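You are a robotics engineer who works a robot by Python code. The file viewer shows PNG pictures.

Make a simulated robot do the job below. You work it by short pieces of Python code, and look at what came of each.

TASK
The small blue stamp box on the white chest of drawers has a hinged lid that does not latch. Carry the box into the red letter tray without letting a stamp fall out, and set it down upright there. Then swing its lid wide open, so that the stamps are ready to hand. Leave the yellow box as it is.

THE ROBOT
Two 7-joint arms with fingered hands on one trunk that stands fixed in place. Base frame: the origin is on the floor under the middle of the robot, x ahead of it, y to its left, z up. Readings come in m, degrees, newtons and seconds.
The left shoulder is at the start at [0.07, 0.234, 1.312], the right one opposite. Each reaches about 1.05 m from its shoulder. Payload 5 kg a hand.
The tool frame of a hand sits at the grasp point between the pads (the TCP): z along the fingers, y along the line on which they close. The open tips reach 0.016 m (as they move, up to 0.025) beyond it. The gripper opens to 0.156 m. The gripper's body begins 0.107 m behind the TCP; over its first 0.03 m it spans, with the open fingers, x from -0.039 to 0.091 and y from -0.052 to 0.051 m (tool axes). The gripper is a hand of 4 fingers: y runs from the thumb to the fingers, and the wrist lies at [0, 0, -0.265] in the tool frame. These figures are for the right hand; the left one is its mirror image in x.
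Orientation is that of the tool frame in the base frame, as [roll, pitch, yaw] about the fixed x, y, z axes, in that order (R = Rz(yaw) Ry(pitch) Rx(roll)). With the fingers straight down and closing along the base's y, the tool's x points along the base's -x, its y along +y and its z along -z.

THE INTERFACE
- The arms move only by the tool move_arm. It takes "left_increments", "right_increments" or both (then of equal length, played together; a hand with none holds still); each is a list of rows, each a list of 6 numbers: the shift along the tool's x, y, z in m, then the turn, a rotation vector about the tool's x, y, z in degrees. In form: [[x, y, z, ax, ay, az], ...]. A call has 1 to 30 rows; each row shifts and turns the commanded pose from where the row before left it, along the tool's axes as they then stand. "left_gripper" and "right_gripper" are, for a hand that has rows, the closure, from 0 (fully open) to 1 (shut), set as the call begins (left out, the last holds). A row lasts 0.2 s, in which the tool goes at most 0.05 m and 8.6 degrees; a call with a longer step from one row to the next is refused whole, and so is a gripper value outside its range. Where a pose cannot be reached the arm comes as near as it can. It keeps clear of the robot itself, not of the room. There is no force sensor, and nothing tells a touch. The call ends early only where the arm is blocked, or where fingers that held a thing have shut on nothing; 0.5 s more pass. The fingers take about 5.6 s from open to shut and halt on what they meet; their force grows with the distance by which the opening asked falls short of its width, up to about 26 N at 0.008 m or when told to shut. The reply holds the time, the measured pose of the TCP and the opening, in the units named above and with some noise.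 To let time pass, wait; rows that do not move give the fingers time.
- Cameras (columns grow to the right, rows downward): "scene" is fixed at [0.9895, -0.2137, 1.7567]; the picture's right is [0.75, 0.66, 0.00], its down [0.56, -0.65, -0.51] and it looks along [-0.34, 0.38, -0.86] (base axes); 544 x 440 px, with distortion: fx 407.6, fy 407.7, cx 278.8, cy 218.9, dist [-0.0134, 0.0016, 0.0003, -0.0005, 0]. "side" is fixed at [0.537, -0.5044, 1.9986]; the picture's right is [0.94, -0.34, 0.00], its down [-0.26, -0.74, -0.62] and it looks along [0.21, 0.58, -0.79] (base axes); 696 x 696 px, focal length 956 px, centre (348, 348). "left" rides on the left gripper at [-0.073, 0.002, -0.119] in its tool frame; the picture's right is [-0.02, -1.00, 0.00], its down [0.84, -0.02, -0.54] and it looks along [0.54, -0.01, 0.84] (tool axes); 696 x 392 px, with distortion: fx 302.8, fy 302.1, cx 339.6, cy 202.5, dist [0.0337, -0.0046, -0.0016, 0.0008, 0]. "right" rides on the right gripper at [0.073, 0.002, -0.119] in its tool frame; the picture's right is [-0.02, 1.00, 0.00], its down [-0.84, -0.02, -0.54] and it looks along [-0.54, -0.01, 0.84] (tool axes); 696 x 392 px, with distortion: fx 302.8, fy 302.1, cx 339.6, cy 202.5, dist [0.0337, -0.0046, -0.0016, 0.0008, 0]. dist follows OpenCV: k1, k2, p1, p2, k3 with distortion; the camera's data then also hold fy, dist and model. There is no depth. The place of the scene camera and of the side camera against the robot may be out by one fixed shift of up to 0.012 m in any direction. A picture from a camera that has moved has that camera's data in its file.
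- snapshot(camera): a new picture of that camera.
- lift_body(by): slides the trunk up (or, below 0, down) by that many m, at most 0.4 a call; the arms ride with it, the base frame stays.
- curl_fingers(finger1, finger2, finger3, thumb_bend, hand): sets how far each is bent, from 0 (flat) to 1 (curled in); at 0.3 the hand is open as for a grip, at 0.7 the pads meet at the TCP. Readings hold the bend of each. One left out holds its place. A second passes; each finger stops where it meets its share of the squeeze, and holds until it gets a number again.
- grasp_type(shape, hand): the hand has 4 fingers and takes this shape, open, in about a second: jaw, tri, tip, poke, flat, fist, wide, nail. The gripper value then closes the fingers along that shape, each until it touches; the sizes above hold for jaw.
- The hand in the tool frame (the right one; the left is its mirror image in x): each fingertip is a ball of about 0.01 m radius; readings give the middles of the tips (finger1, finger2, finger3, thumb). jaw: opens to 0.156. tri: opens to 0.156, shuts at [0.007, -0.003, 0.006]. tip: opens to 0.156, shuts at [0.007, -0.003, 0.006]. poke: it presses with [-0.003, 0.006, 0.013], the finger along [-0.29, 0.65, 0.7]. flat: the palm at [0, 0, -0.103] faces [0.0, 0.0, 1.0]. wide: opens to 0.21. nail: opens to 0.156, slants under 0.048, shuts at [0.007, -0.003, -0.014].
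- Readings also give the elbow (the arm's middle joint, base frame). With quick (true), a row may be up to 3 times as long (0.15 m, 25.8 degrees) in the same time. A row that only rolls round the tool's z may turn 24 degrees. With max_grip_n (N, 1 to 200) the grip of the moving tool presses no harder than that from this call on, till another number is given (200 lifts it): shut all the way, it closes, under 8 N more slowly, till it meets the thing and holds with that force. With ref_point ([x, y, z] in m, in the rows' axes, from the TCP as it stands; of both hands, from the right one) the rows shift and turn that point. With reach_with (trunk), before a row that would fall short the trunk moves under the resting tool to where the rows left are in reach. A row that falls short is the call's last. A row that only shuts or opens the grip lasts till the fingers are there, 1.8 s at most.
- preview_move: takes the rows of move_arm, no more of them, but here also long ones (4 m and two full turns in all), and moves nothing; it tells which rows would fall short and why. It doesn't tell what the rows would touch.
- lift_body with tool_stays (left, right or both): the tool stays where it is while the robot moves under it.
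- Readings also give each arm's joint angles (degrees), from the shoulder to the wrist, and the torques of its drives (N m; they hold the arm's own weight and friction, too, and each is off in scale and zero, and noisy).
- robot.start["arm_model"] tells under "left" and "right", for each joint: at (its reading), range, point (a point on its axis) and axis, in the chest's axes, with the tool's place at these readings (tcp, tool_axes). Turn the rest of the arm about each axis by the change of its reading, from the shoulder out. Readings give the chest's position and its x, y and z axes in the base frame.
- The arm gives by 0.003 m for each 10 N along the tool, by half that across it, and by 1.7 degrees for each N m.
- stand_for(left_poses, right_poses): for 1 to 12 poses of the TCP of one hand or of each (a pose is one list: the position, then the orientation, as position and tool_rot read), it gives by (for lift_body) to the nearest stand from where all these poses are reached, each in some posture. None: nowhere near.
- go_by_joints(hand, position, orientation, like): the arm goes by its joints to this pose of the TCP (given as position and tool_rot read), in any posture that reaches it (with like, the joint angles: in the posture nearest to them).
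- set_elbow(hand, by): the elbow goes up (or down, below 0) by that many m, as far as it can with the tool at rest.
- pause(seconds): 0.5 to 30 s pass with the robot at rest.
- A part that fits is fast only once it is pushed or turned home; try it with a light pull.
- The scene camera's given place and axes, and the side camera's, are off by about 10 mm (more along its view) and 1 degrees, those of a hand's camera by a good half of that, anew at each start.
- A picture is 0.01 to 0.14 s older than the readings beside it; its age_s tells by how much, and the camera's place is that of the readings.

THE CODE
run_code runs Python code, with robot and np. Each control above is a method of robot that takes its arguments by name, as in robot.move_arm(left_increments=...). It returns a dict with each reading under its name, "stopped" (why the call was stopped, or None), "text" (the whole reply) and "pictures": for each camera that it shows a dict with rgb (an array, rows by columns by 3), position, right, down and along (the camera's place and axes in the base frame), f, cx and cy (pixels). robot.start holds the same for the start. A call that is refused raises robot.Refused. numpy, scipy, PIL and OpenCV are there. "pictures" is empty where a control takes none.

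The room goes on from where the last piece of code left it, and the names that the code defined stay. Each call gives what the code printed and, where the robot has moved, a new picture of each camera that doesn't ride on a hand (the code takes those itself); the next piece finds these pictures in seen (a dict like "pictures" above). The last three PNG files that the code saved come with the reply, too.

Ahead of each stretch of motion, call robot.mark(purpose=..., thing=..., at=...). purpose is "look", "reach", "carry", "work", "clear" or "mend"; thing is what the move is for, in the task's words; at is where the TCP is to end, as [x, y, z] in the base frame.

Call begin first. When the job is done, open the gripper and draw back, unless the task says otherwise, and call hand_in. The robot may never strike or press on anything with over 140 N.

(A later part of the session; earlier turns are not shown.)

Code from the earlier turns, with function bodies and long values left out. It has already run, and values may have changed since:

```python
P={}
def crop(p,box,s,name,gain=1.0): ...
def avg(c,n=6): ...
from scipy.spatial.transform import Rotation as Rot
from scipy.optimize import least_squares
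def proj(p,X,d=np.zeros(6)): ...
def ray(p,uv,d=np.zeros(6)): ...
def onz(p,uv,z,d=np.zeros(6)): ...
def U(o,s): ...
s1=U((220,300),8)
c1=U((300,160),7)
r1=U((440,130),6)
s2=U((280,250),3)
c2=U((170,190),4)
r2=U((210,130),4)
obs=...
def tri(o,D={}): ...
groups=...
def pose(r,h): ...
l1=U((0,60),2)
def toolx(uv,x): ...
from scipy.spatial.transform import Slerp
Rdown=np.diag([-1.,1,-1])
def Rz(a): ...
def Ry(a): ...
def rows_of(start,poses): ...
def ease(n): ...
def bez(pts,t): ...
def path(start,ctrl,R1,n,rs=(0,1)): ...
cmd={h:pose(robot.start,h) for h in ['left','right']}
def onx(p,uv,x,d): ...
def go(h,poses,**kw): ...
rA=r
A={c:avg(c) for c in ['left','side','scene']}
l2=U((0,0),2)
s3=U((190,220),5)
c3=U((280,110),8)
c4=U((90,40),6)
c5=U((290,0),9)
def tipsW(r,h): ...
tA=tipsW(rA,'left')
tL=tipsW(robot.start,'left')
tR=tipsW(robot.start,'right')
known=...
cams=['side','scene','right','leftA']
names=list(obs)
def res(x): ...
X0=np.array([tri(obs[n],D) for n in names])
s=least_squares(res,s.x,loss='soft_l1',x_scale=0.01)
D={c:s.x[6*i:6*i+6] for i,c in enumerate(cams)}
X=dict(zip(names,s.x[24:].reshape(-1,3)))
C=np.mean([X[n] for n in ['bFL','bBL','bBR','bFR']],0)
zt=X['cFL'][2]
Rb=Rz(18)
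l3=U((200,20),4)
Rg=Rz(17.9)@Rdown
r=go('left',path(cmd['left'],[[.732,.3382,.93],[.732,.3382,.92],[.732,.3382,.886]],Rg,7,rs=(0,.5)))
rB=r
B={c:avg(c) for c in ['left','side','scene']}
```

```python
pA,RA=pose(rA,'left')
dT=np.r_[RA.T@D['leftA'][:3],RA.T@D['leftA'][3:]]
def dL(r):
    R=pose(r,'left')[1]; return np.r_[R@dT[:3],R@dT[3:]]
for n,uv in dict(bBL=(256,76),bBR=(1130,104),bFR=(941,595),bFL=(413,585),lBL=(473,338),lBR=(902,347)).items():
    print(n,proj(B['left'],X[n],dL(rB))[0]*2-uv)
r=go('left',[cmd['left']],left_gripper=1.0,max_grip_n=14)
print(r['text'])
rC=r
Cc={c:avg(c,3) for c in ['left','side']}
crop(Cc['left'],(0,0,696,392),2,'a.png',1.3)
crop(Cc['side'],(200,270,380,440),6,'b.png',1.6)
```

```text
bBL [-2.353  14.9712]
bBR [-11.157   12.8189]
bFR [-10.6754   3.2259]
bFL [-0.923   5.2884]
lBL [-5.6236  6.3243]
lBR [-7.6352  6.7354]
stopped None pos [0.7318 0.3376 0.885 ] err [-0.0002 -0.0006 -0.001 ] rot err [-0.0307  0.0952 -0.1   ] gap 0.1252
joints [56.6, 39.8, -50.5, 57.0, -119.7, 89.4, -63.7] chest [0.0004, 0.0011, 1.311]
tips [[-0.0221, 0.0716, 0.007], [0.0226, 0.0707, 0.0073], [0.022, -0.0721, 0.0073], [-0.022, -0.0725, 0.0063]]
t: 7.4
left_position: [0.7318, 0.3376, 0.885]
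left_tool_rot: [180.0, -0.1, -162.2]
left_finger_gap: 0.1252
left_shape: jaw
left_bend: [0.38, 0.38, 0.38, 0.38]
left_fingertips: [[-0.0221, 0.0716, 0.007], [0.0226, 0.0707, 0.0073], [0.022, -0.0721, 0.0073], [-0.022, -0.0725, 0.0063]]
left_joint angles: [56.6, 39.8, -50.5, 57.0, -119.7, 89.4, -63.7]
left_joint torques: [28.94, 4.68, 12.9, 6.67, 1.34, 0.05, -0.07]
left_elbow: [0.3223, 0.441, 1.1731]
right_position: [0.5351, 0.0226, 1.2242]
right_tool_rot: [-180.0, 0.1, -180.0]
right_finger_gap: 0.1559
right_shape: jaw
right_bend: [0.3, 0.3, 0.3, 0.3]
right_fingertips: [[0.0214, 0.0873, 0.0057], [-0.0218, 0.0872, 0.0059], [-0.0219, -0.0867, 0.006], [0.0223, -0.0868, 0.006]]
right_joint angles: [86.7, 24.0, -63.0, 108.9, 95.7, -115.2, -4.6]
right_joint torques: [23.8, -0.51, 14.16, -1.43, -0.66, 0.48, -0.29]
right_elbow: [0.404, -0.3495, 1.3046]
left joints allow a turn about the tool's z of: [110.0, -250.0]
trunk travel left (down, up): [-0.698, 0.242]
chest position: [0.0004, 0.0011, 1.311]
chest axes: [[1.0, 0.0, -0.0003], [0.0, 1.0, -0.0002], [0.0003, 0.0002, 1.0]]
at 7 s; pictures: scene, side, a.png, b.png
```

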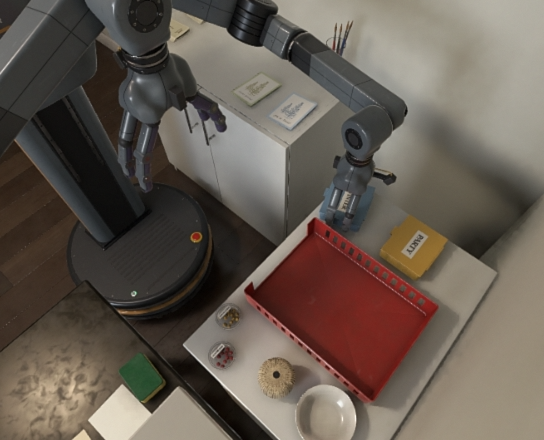

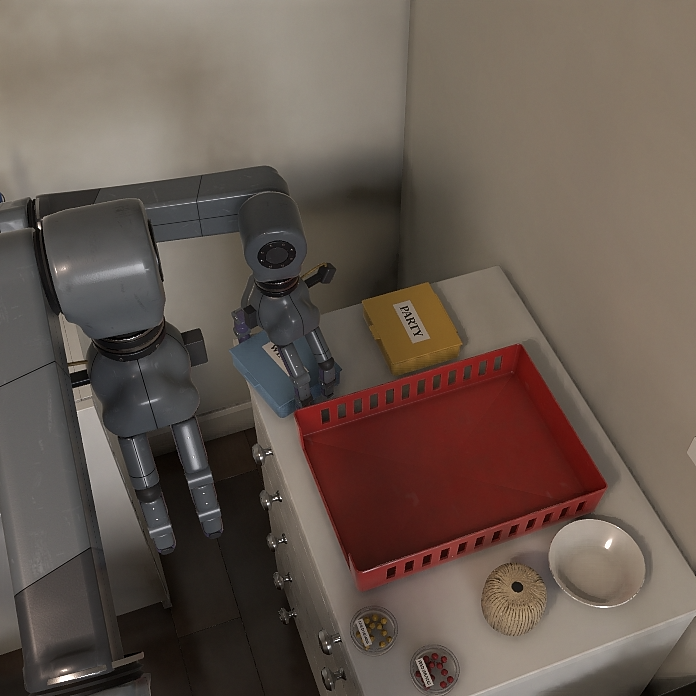

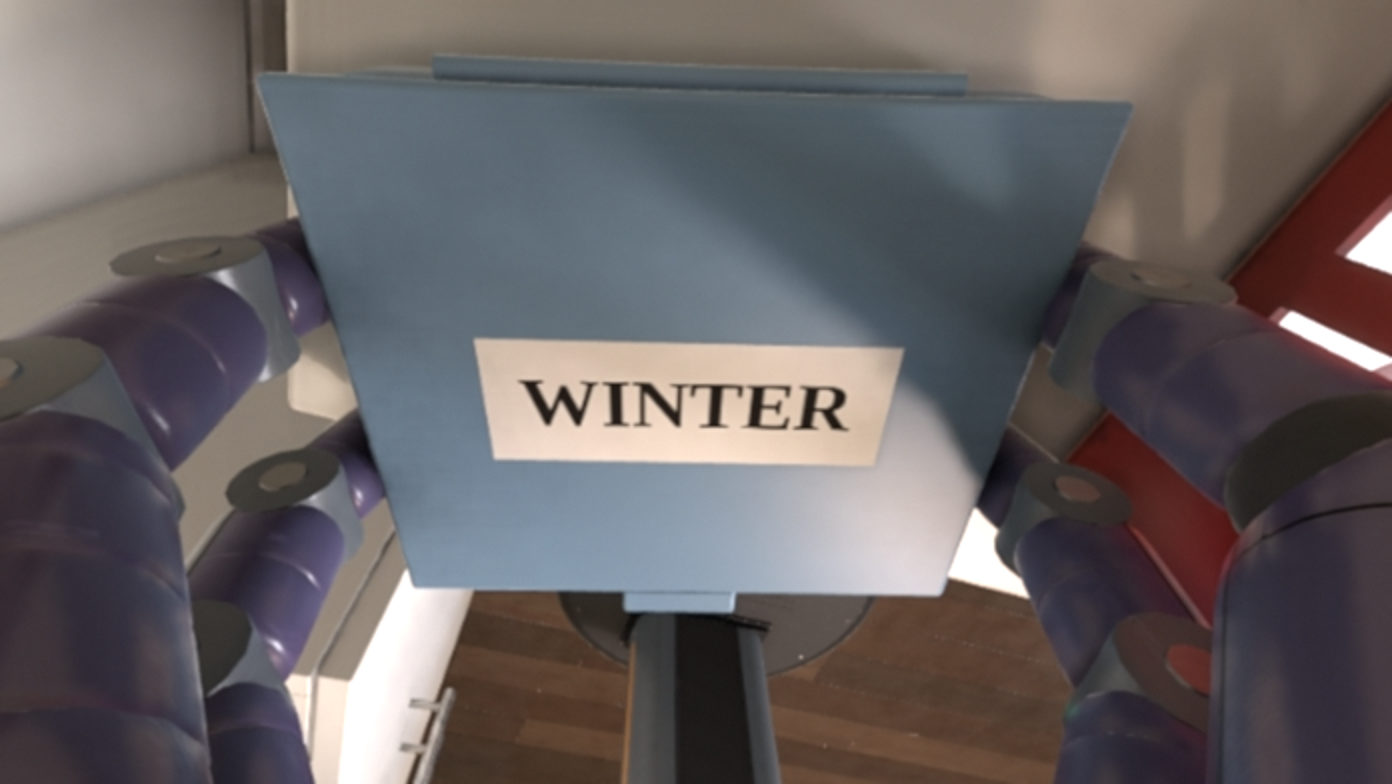

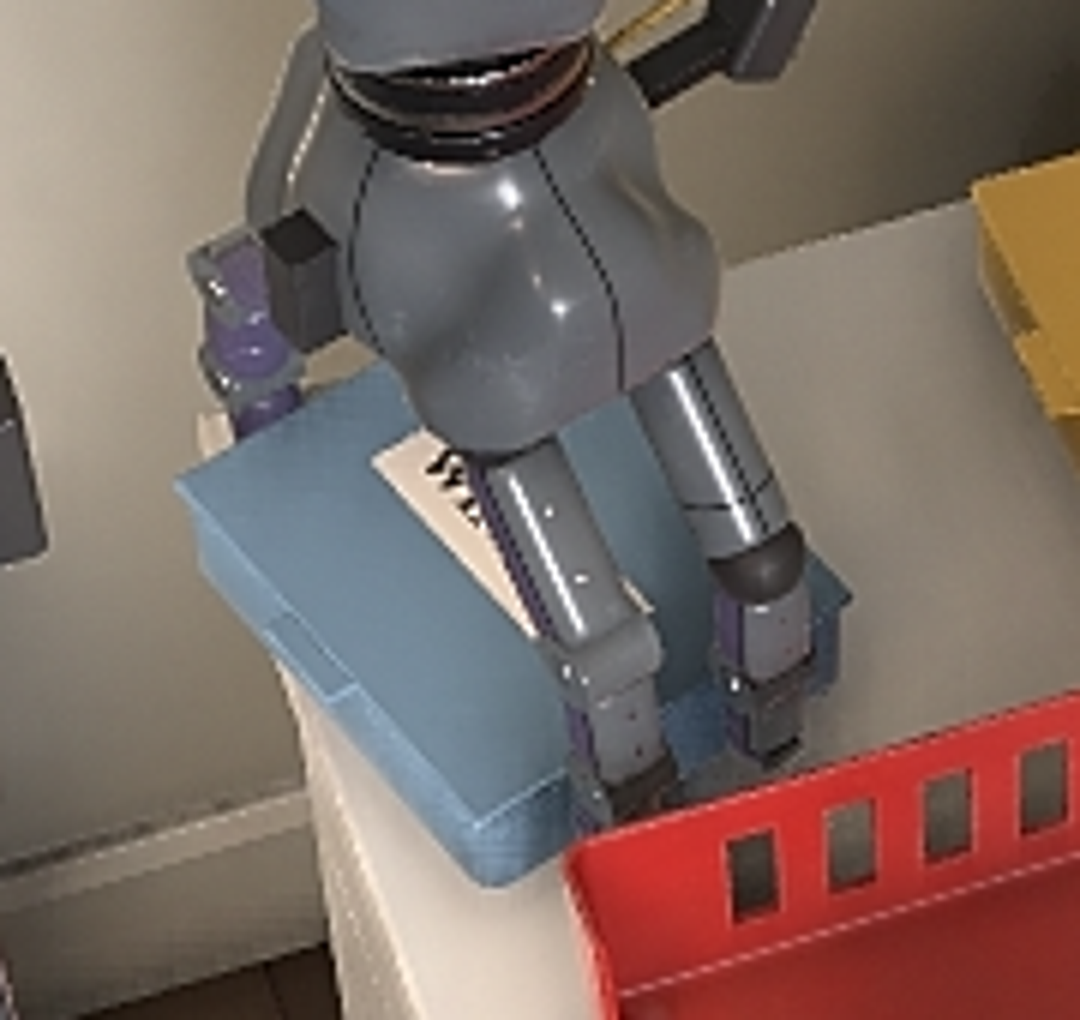

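```python
robot.mark(purpose='carry',thing='blue stamp box',at=[0.815,0.105,0.889])
r=go('left',path(cmd['left'],[[.732,.3382,.908]],Rg,4))
rD=r
Dd={c:avg(c,3) for c in ['left','side','right']}
crop(Dd['left'],(0,0,696,392),2,'a.png',1.3)
crop(Dd['side'],(200,270,380,440),6,'b.png',1.6)
crop(Dd['right'],(440,130,580,260),7,'c.png',1.2)
```

```text
stopped None pos [0.7314 0.3364 0.9075] err [-0.0006 -0.0018 -0.0005] rot err [-0.0307  0.0952 -0.1   ] gap 0.1252
joints [56.8, 40.2, -48.2, 58.9, -120.6, 92.1, -63.4] chest [0.0004, 0.0011, 1.3115]
tips [[-0.0221, 0.0716, 0.007], [0.0226, 0.0707, 0.0073], [0.022, -0.0721, 0.0073], [-0.022, -0.0725, 0.0063]]
at 9 s; pictures: scene, side, a.png, b.png, c.png
```

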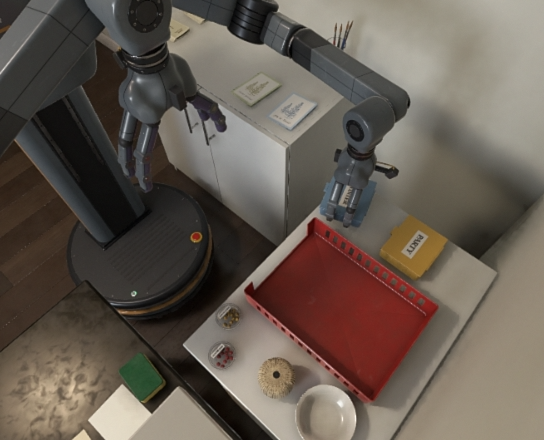

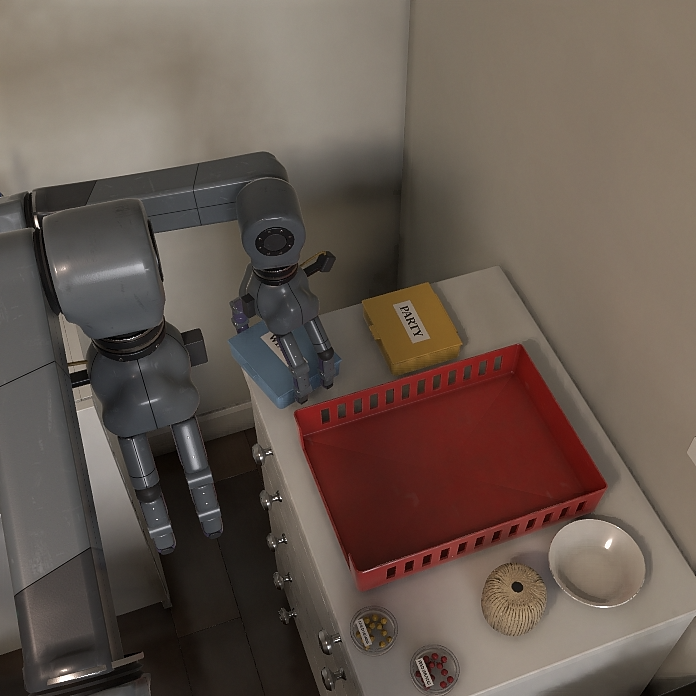

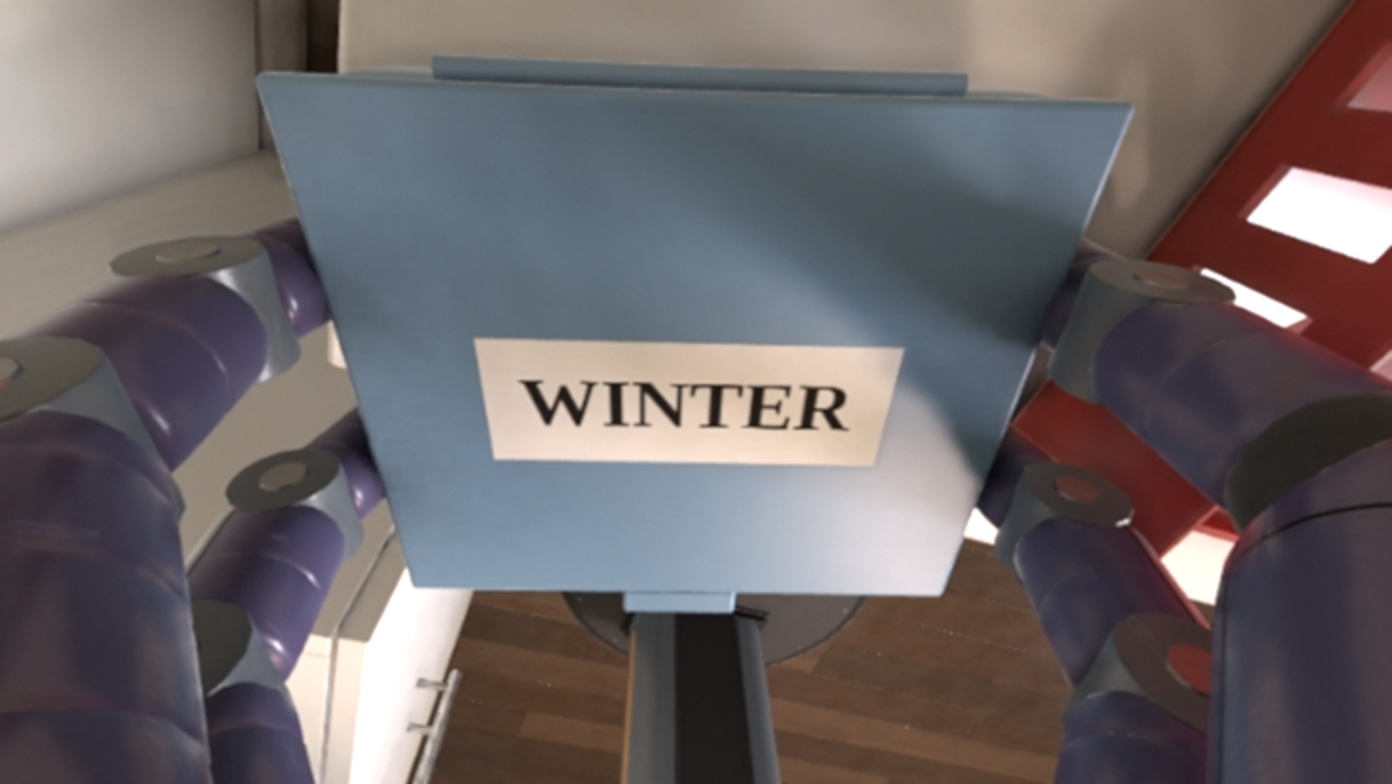

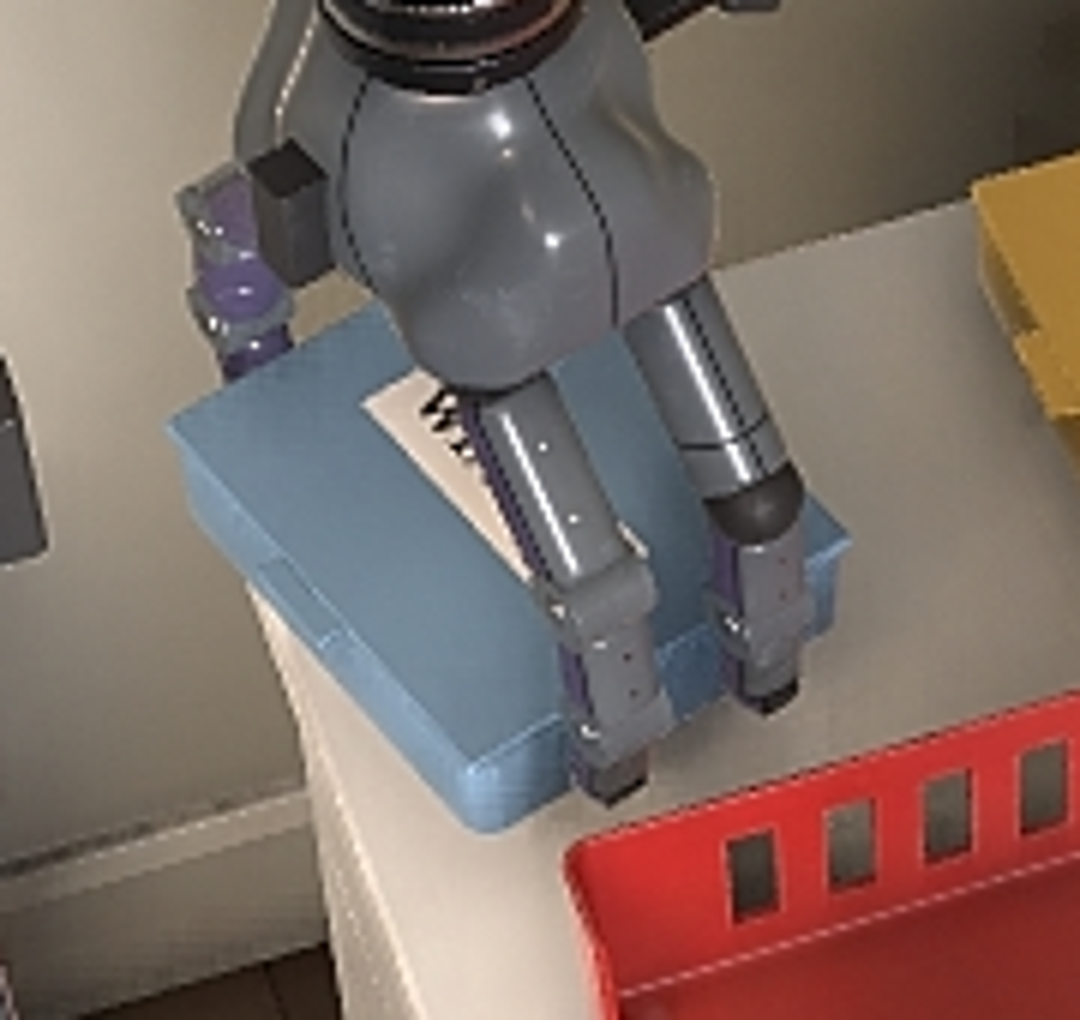

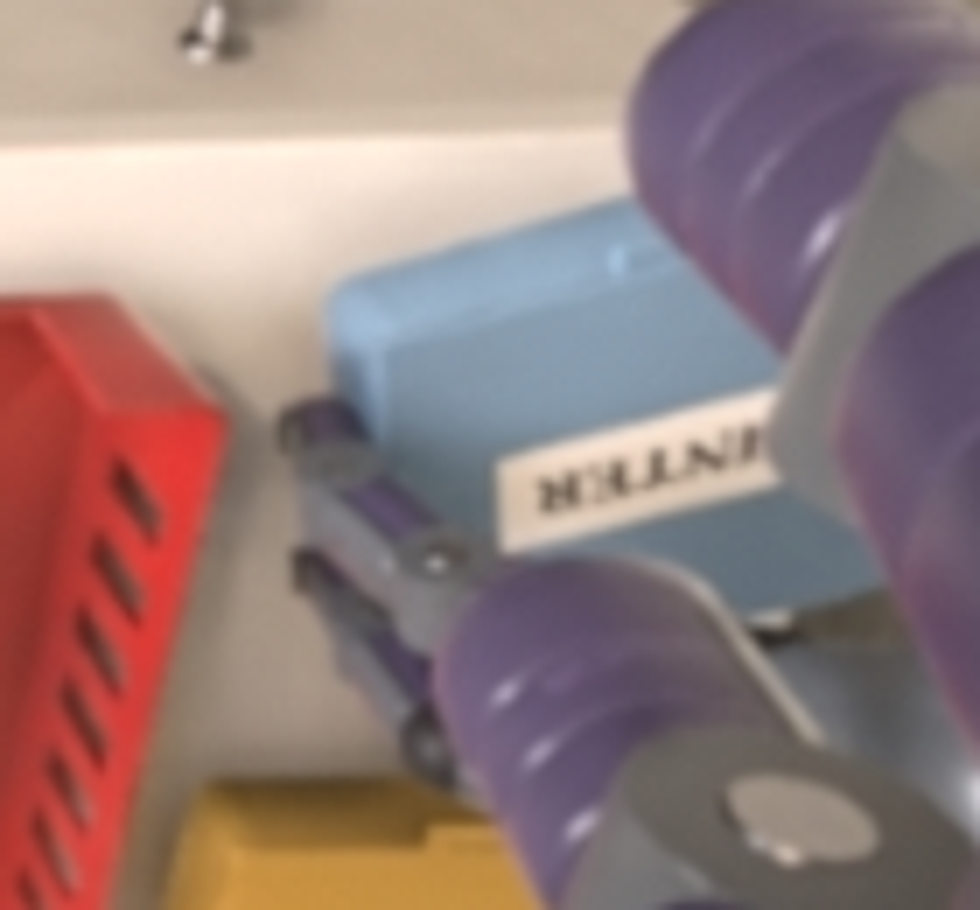

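```python
from scipy.ndimage import map_coordinates, gaussian_filter
def ortho(p,d,z,xr,yr,res=0.0007):
    xs=np.arange(*xr,res); ys=np.arange(*yr,res); G=np.array(np.meshgrid(xs,ys)).reshape(2,-1).T
    uv=proj(p,np.c_[G,np.full(len(G),z)],d)-0.5
    return np.stack([map_coordinates(p['rgb'][...,k].astype(float),[uv[:,1],uv[:,0]],order=1).reshape(len(ys),len(xs)) for k in range(3)],-1)
sm=tri({'side':s2(400,745),'scene':c2(570,440),'right':r2(647,380)},D); print(sm)
for z in np.arange(0.858,0.874,0.001):
    o=[ortho(P[c],D[c],z,(sm[0]-.025,sm[0]+.025),(sm[1]-.025,sm[1]+.025))[...,1] for c in ['side','scene','right']]
    o=[gaussian_filter(a,1.5)-gaussian_filter(a,10) for a in o]; o=[(a-a.mean())/a.std() for a in o]
    print(round(z,3),[round((o[i]*o[j]).mean(),3) for i,j in [(0,1),(0,2),(1,2)]])
def spline_path(start,pts,R1,n,rs=(0,1)):
    from scipy.interpolate import BSpline
    c=np.array([start[0]]+list(pts),float); k=min(3,len(c)-1)
    t=np.r_[np.zeros(k),np.linspace(0,1,len(c)-k+1),np.ones(k)]
    q=BSpline(t,c,k)(np.linspace(0,1,500)); sL=np.r_[0,np.cumsum(np.linalg.norm(np.diff(q,axis=0),axis=1))]; sL/=sL[-1]
    sl=Slerp([0,1],Rot.from_matrix([start[1],R1]))
    return [(np.array([np.interp(e,sL,q[:,i]) for i in range(3)]),sl(np.clip((e-rs[0])/(rs[1]-rs[0]),0,1)).as_matrix()) for e in ease(n)]
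carry=spline_path(cmd['left'],[[.732,.338,.96],[.732,.338,1.0],[.775,.22,1.0],[.815,.103,1.0],[.815,.103,.95],[.815,.103,.89]],Rdown,24,rs=(.18,.8))
for p,R in carry: print(p)
print(robot.preview_move(left_increments=rows_of(cmd['left'],carry))['text'])
```

```text
[0.826  0.0766 0.8679]
0.858 [np.float64(0.466), np.float64(0.237), np.float64(-0.101)]
0.859 [np.float64(0.548), np.float64(0.341), np.float64(-0.026)]
0.86 [np.float64(0.628), np.float64(0.451), np.float64(0.078)]
0.861 [np.float64(0.704), np.float64(0.563), np.float64(0.213)]
0.862 [np.float64(0.773), np.float64(0.67), np.float64(0.37)]
0.863 [np.float64(0.834), np.float64(0.764), np.float64(0.537)]
0.864 [np.float64(0.884), np.float64(0.842), np.float64(0.698)]
0.865 [np.float64(0.923), np.float64(0.897), np.float64(0.835)]
0.866 [np.float64(0.948), np.float64(0.925), np.float64(0.928)]
0.867 [np.float64(0.959), np.float64(0.926), np.float64(0.964)]
0.868 [np.float64(0.954), np.float64(0.899), np.float64(0.939)]
0.869 [np.float64(0.934), np.float64(0.845), np.float64(0.857)]
0.87 [np.float64(0.899), np.float64(0.77), np.float64(0.728)]
0.871 [np.float64(0.851), np.float64(0.678), np.float64(0.57)]
0.872 [np.float64(0.791), np.float64(0.574), np.float64(0.402)]
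0.873 [np.float64(0.721), np.float64(0.464), np.float64(0.24)]
0.874 [np.float64(0.642), np.float64(0.356), np.float64(0.098)]
[0.732  0.3382 0.9097]
[0.732  0.3382 0.9149]
[0.732  0.3381 0.9234]
[0.7321 0.338  0.935 ]
[0.7323 0.3374 0.9497]
[0.7331 0.3351 0.9669]
[0.7362 0.3265 0.9842]
[0.7429 0.3082 0.9939]
[0.7508 0.2863 0.9979]
[0.7593 0.2628 0.9995]
[0.768  0.2384 1.    ]
[0.7768 0.2136 1.    ]
[0.7855 0.1887 0.9998]
[0.794  0.1643 0.9985]
[0.802  0.1409 0.9948]
[0.8091 0.1203 0.986 ]
[0.8132 0.1082 0.9685]
[0.8145 0.1045 0.9491]
[0.8149 0.1034 0.9317]
[0.815  0.1031 0.917 ]
[0.815  0.103  0.9054]
[0.815  0.103  0.8969]
[0.815  0.103  0.8917]
[0.815 0.103 0.89 ]
every row is in reach
left fingertips at the last pose, as now bent (base frame): [[0.837, 0.173, 0.883], [0.793, 0.173, 0.883], [0.793, 0.03, 0.883], [0.837, 0.029, 0.883]]
at 9 s; pictures: scene, side
```

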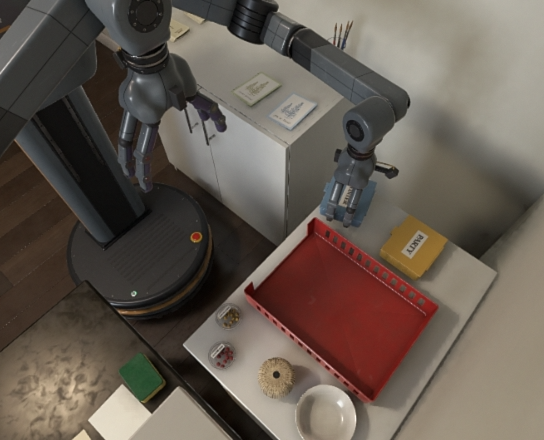

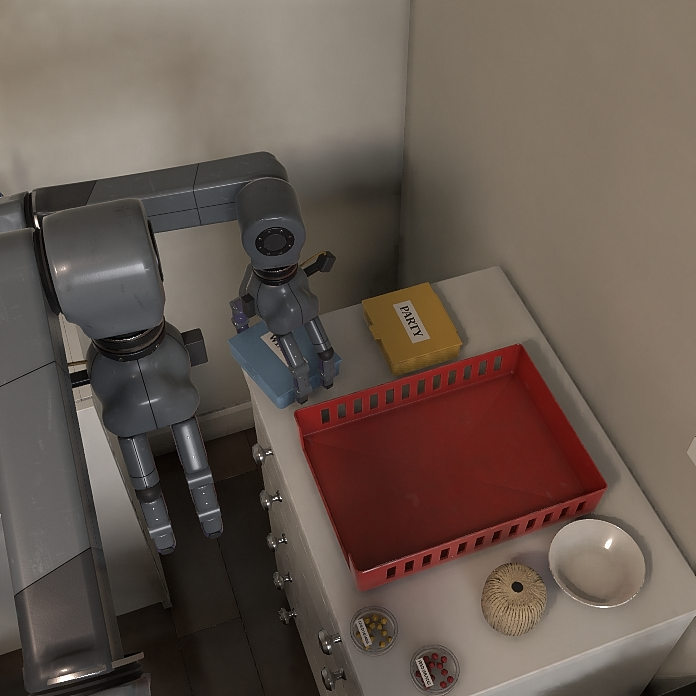

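```python
robot.mark(purpose='carry',thing='blue stamp box',at=[0.815,0.103,0.891])
carry=spline_path(cmd['left'],[[.732,.338,.96],[.732,.338,.995],[.775,.22,.995],[.815,.103,.995],[.815,.103,.95],[.815,.103,.891]],Rdown,24,rs=(.18,.8))
r=go('left',carry); rE=r; print(r['left_joint torques'],r['left_elbow'])
E={c:avg(c,3) for c in ['left','side','right']}
crop(E['left'],(0,0,696,392),2,'a.png',1.3)
crop(E['side'],(290,380,510,600),5,'b.png',1.6)
crop(E['right'],(300,160,490,300),6,'c.png',1.2)
```

```text
stopped None pos [0.8159 0.1021 0.8919] err [ 0.0009 -0.0009  0.0009] rot err [-0.2     0.0003 -0.2   ] gap 0.1252
joints [73.7, 2.4, -56.3, 15.8, -125.6, 82.7, -79.3] chest [0.0005, 0.0009, 1.3115]
tips [[-0.0221, 0.0716, 0.007], [0.0226, 0.0707, 0.0073], [0.022, -0.0721, 0.0073], [-0.022, -0.0725, 0.0063]]
[35.07, -3.14, 5.93, 7.95, 1.4, 0.03, 0.03] [0.4123, 0.2222, 1.2315]
at 14 s; pictures: scene, side, a.png, b.png, c.png
```

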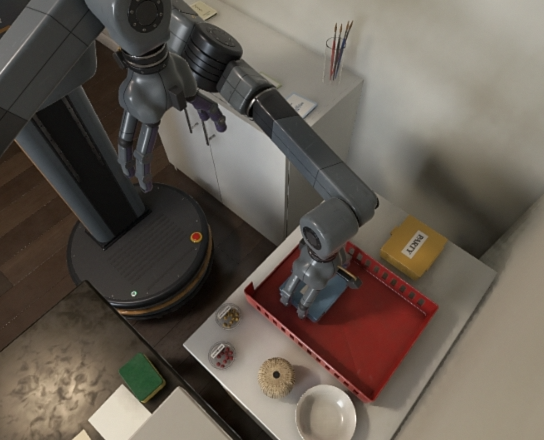

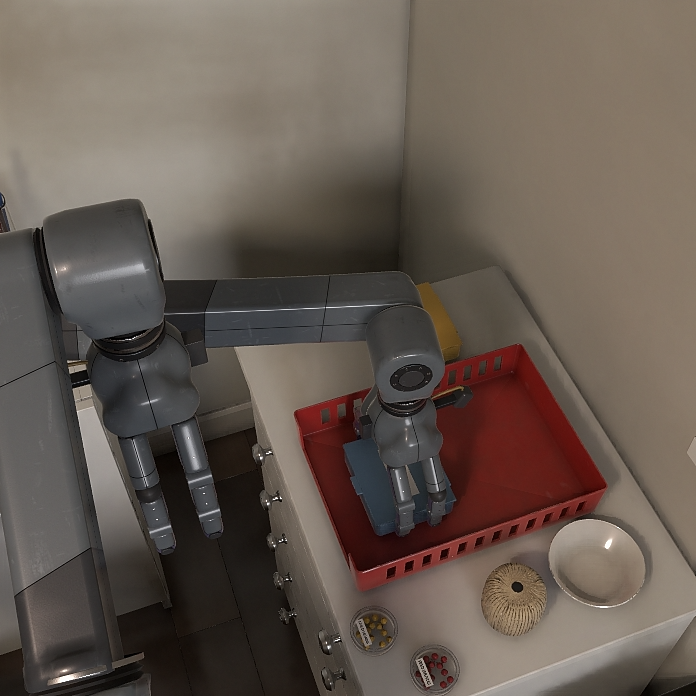

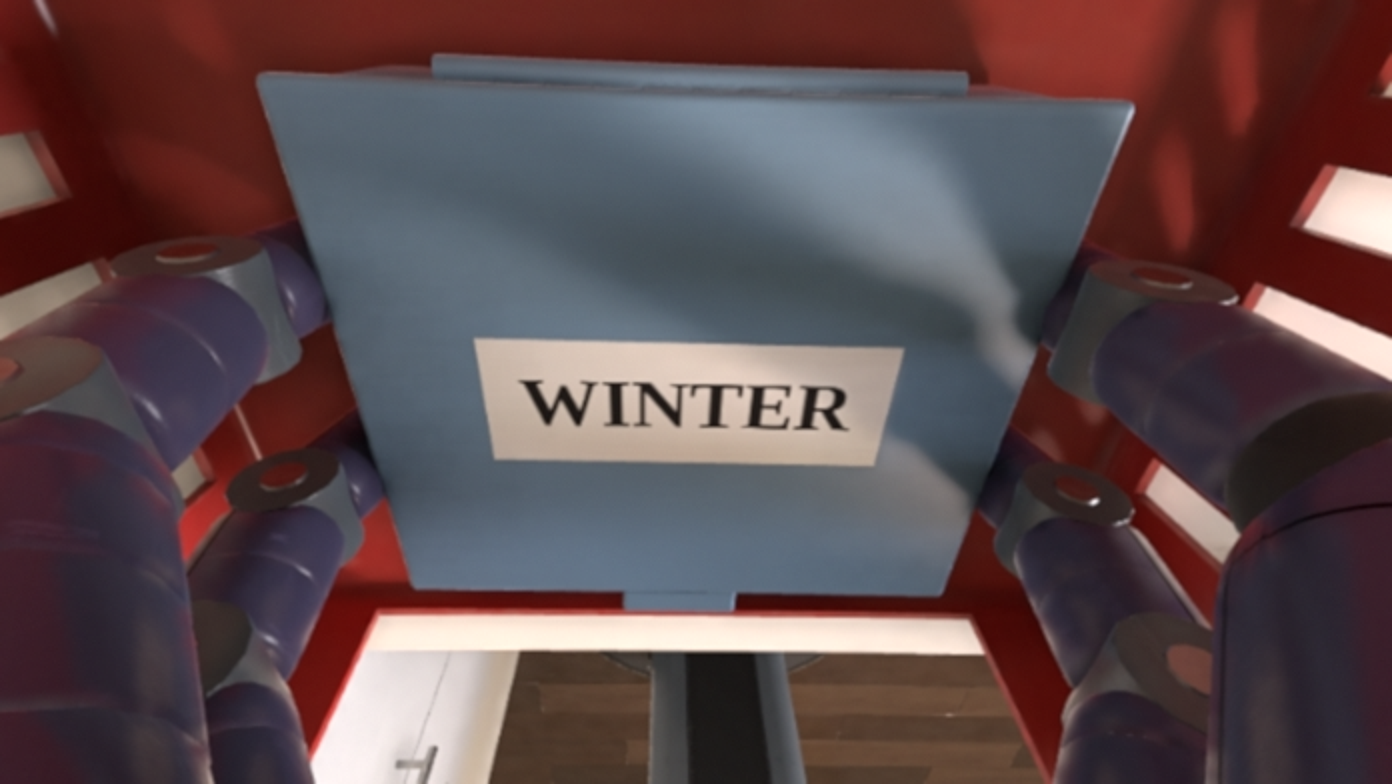

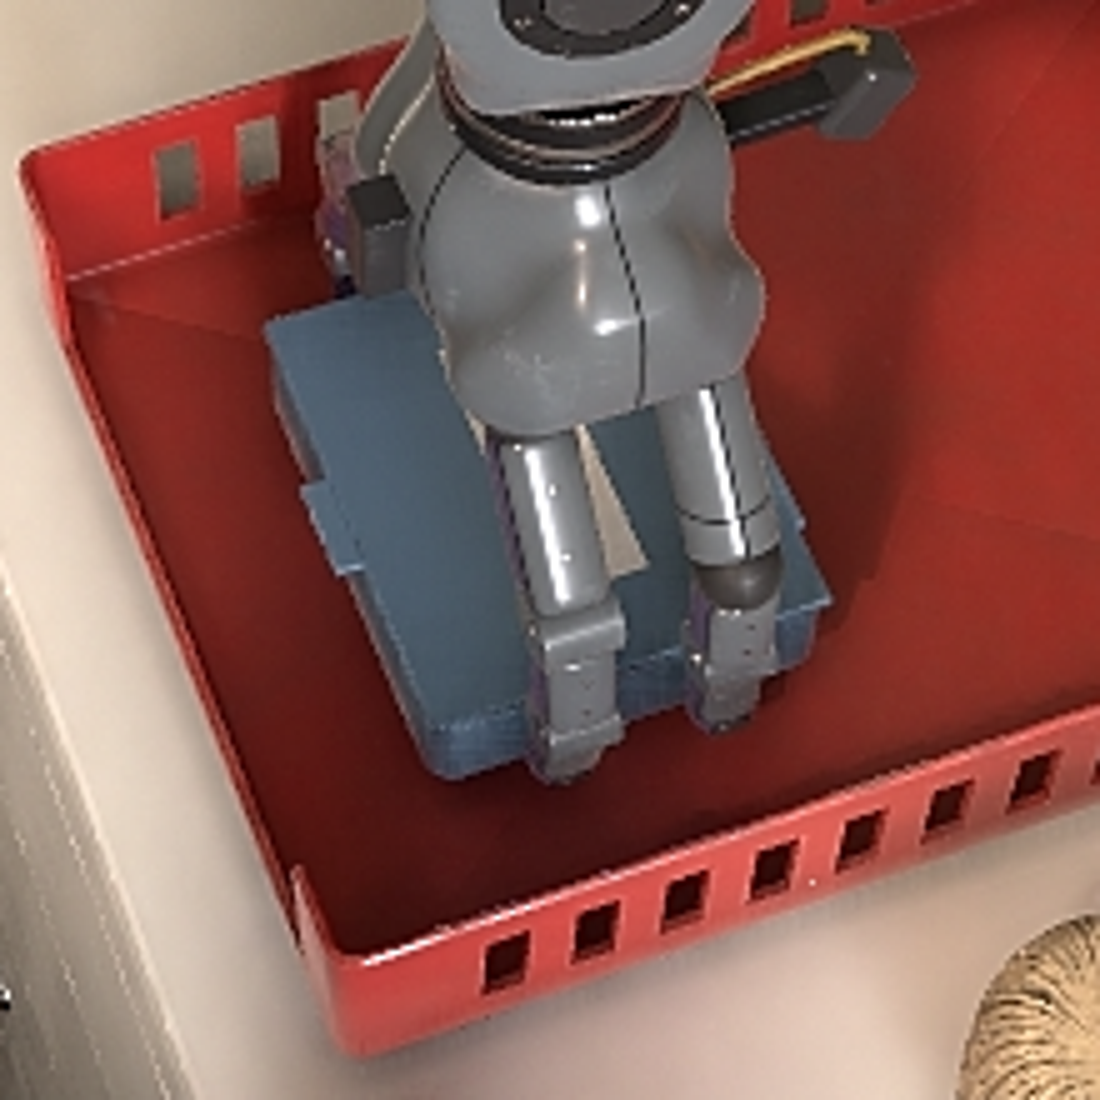

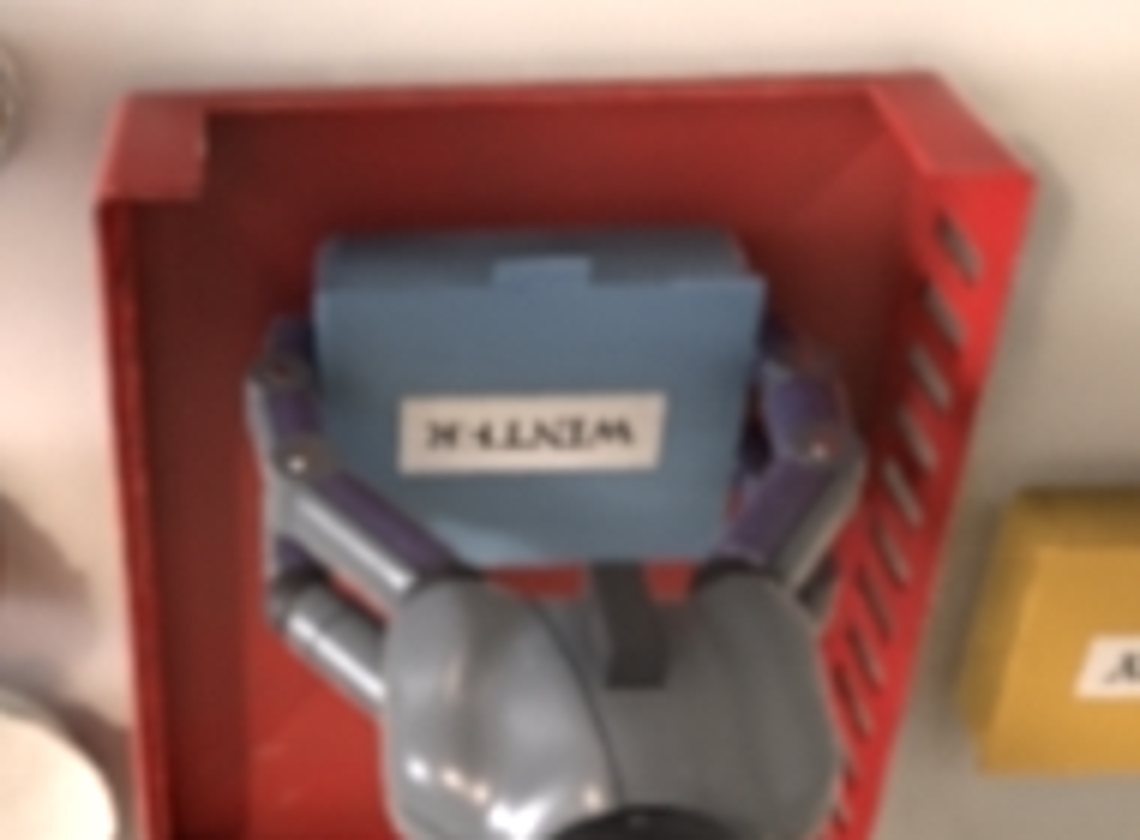

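```python
r=go('left',[([.815,.103,.8893],Rdown)]); print(r['left_joint torques'])
robot.mark(purpose='clear',thing='blue stamp box',at=[0.81,0.103,0.95])
r=go('left',[cmd['left']]+path(cmd['left'],[[.815,.103,.925],[.81,.103,.95]],Rdown,5),left_gripper=0.04)
rF=r
F={c:avg(c,4) for c in ['left','side','right','scene']}
crop(F['left'],(0,0,696,392),2,'a.png',1.3)
crop(F['side'],(320,410,480,560),7,'b.png',1.9)
crop(F['right'],(330,165,450,265),10,'c.png',1.3)
```

```text
stopped None pos [0.8139 0.1026 0.8905] err [-0.0011 -0.0004  0.0012] rot err [-0.1999  0.1002 -0.0998] gap 0.1252
joints [73.8, 1.9, -56.2, 14.7, -125.6, 82.3, -79.7] chest [0.0004, 0.001, 1.3115]
tips [[-0.0221, 0.0716, 0.007], [0.0226, 0.0707, 0.0073], [0.022, -0.0721, 0.0073], [-0.022, -0.0725, 0.0063]]
[35.17, -2.0, 5.77, 8.63, 1.28, -0.01, 0.05]
stopped None pos [0.8096 0.0993 0.9501] err [-0.0004 -0.0037  0.0001] rot err [-0.2     0.0002 -0.1   ] gap 0.15
joints [73.4, 7.5, -52.9, 28.6, -128.0, 90.7, -74.8] chest [0.0003, 0.0007, 1.3118]
tips [[-0.0211, 0.0848, 0.0071], [0.0218, 0.0843, 0.007], [0.022, -0.0843, 0.0071], [-0.0217, -0.0847, 0.0058]]
at 17 s; pictures: scene, side, a.png, b.png, c.png
```

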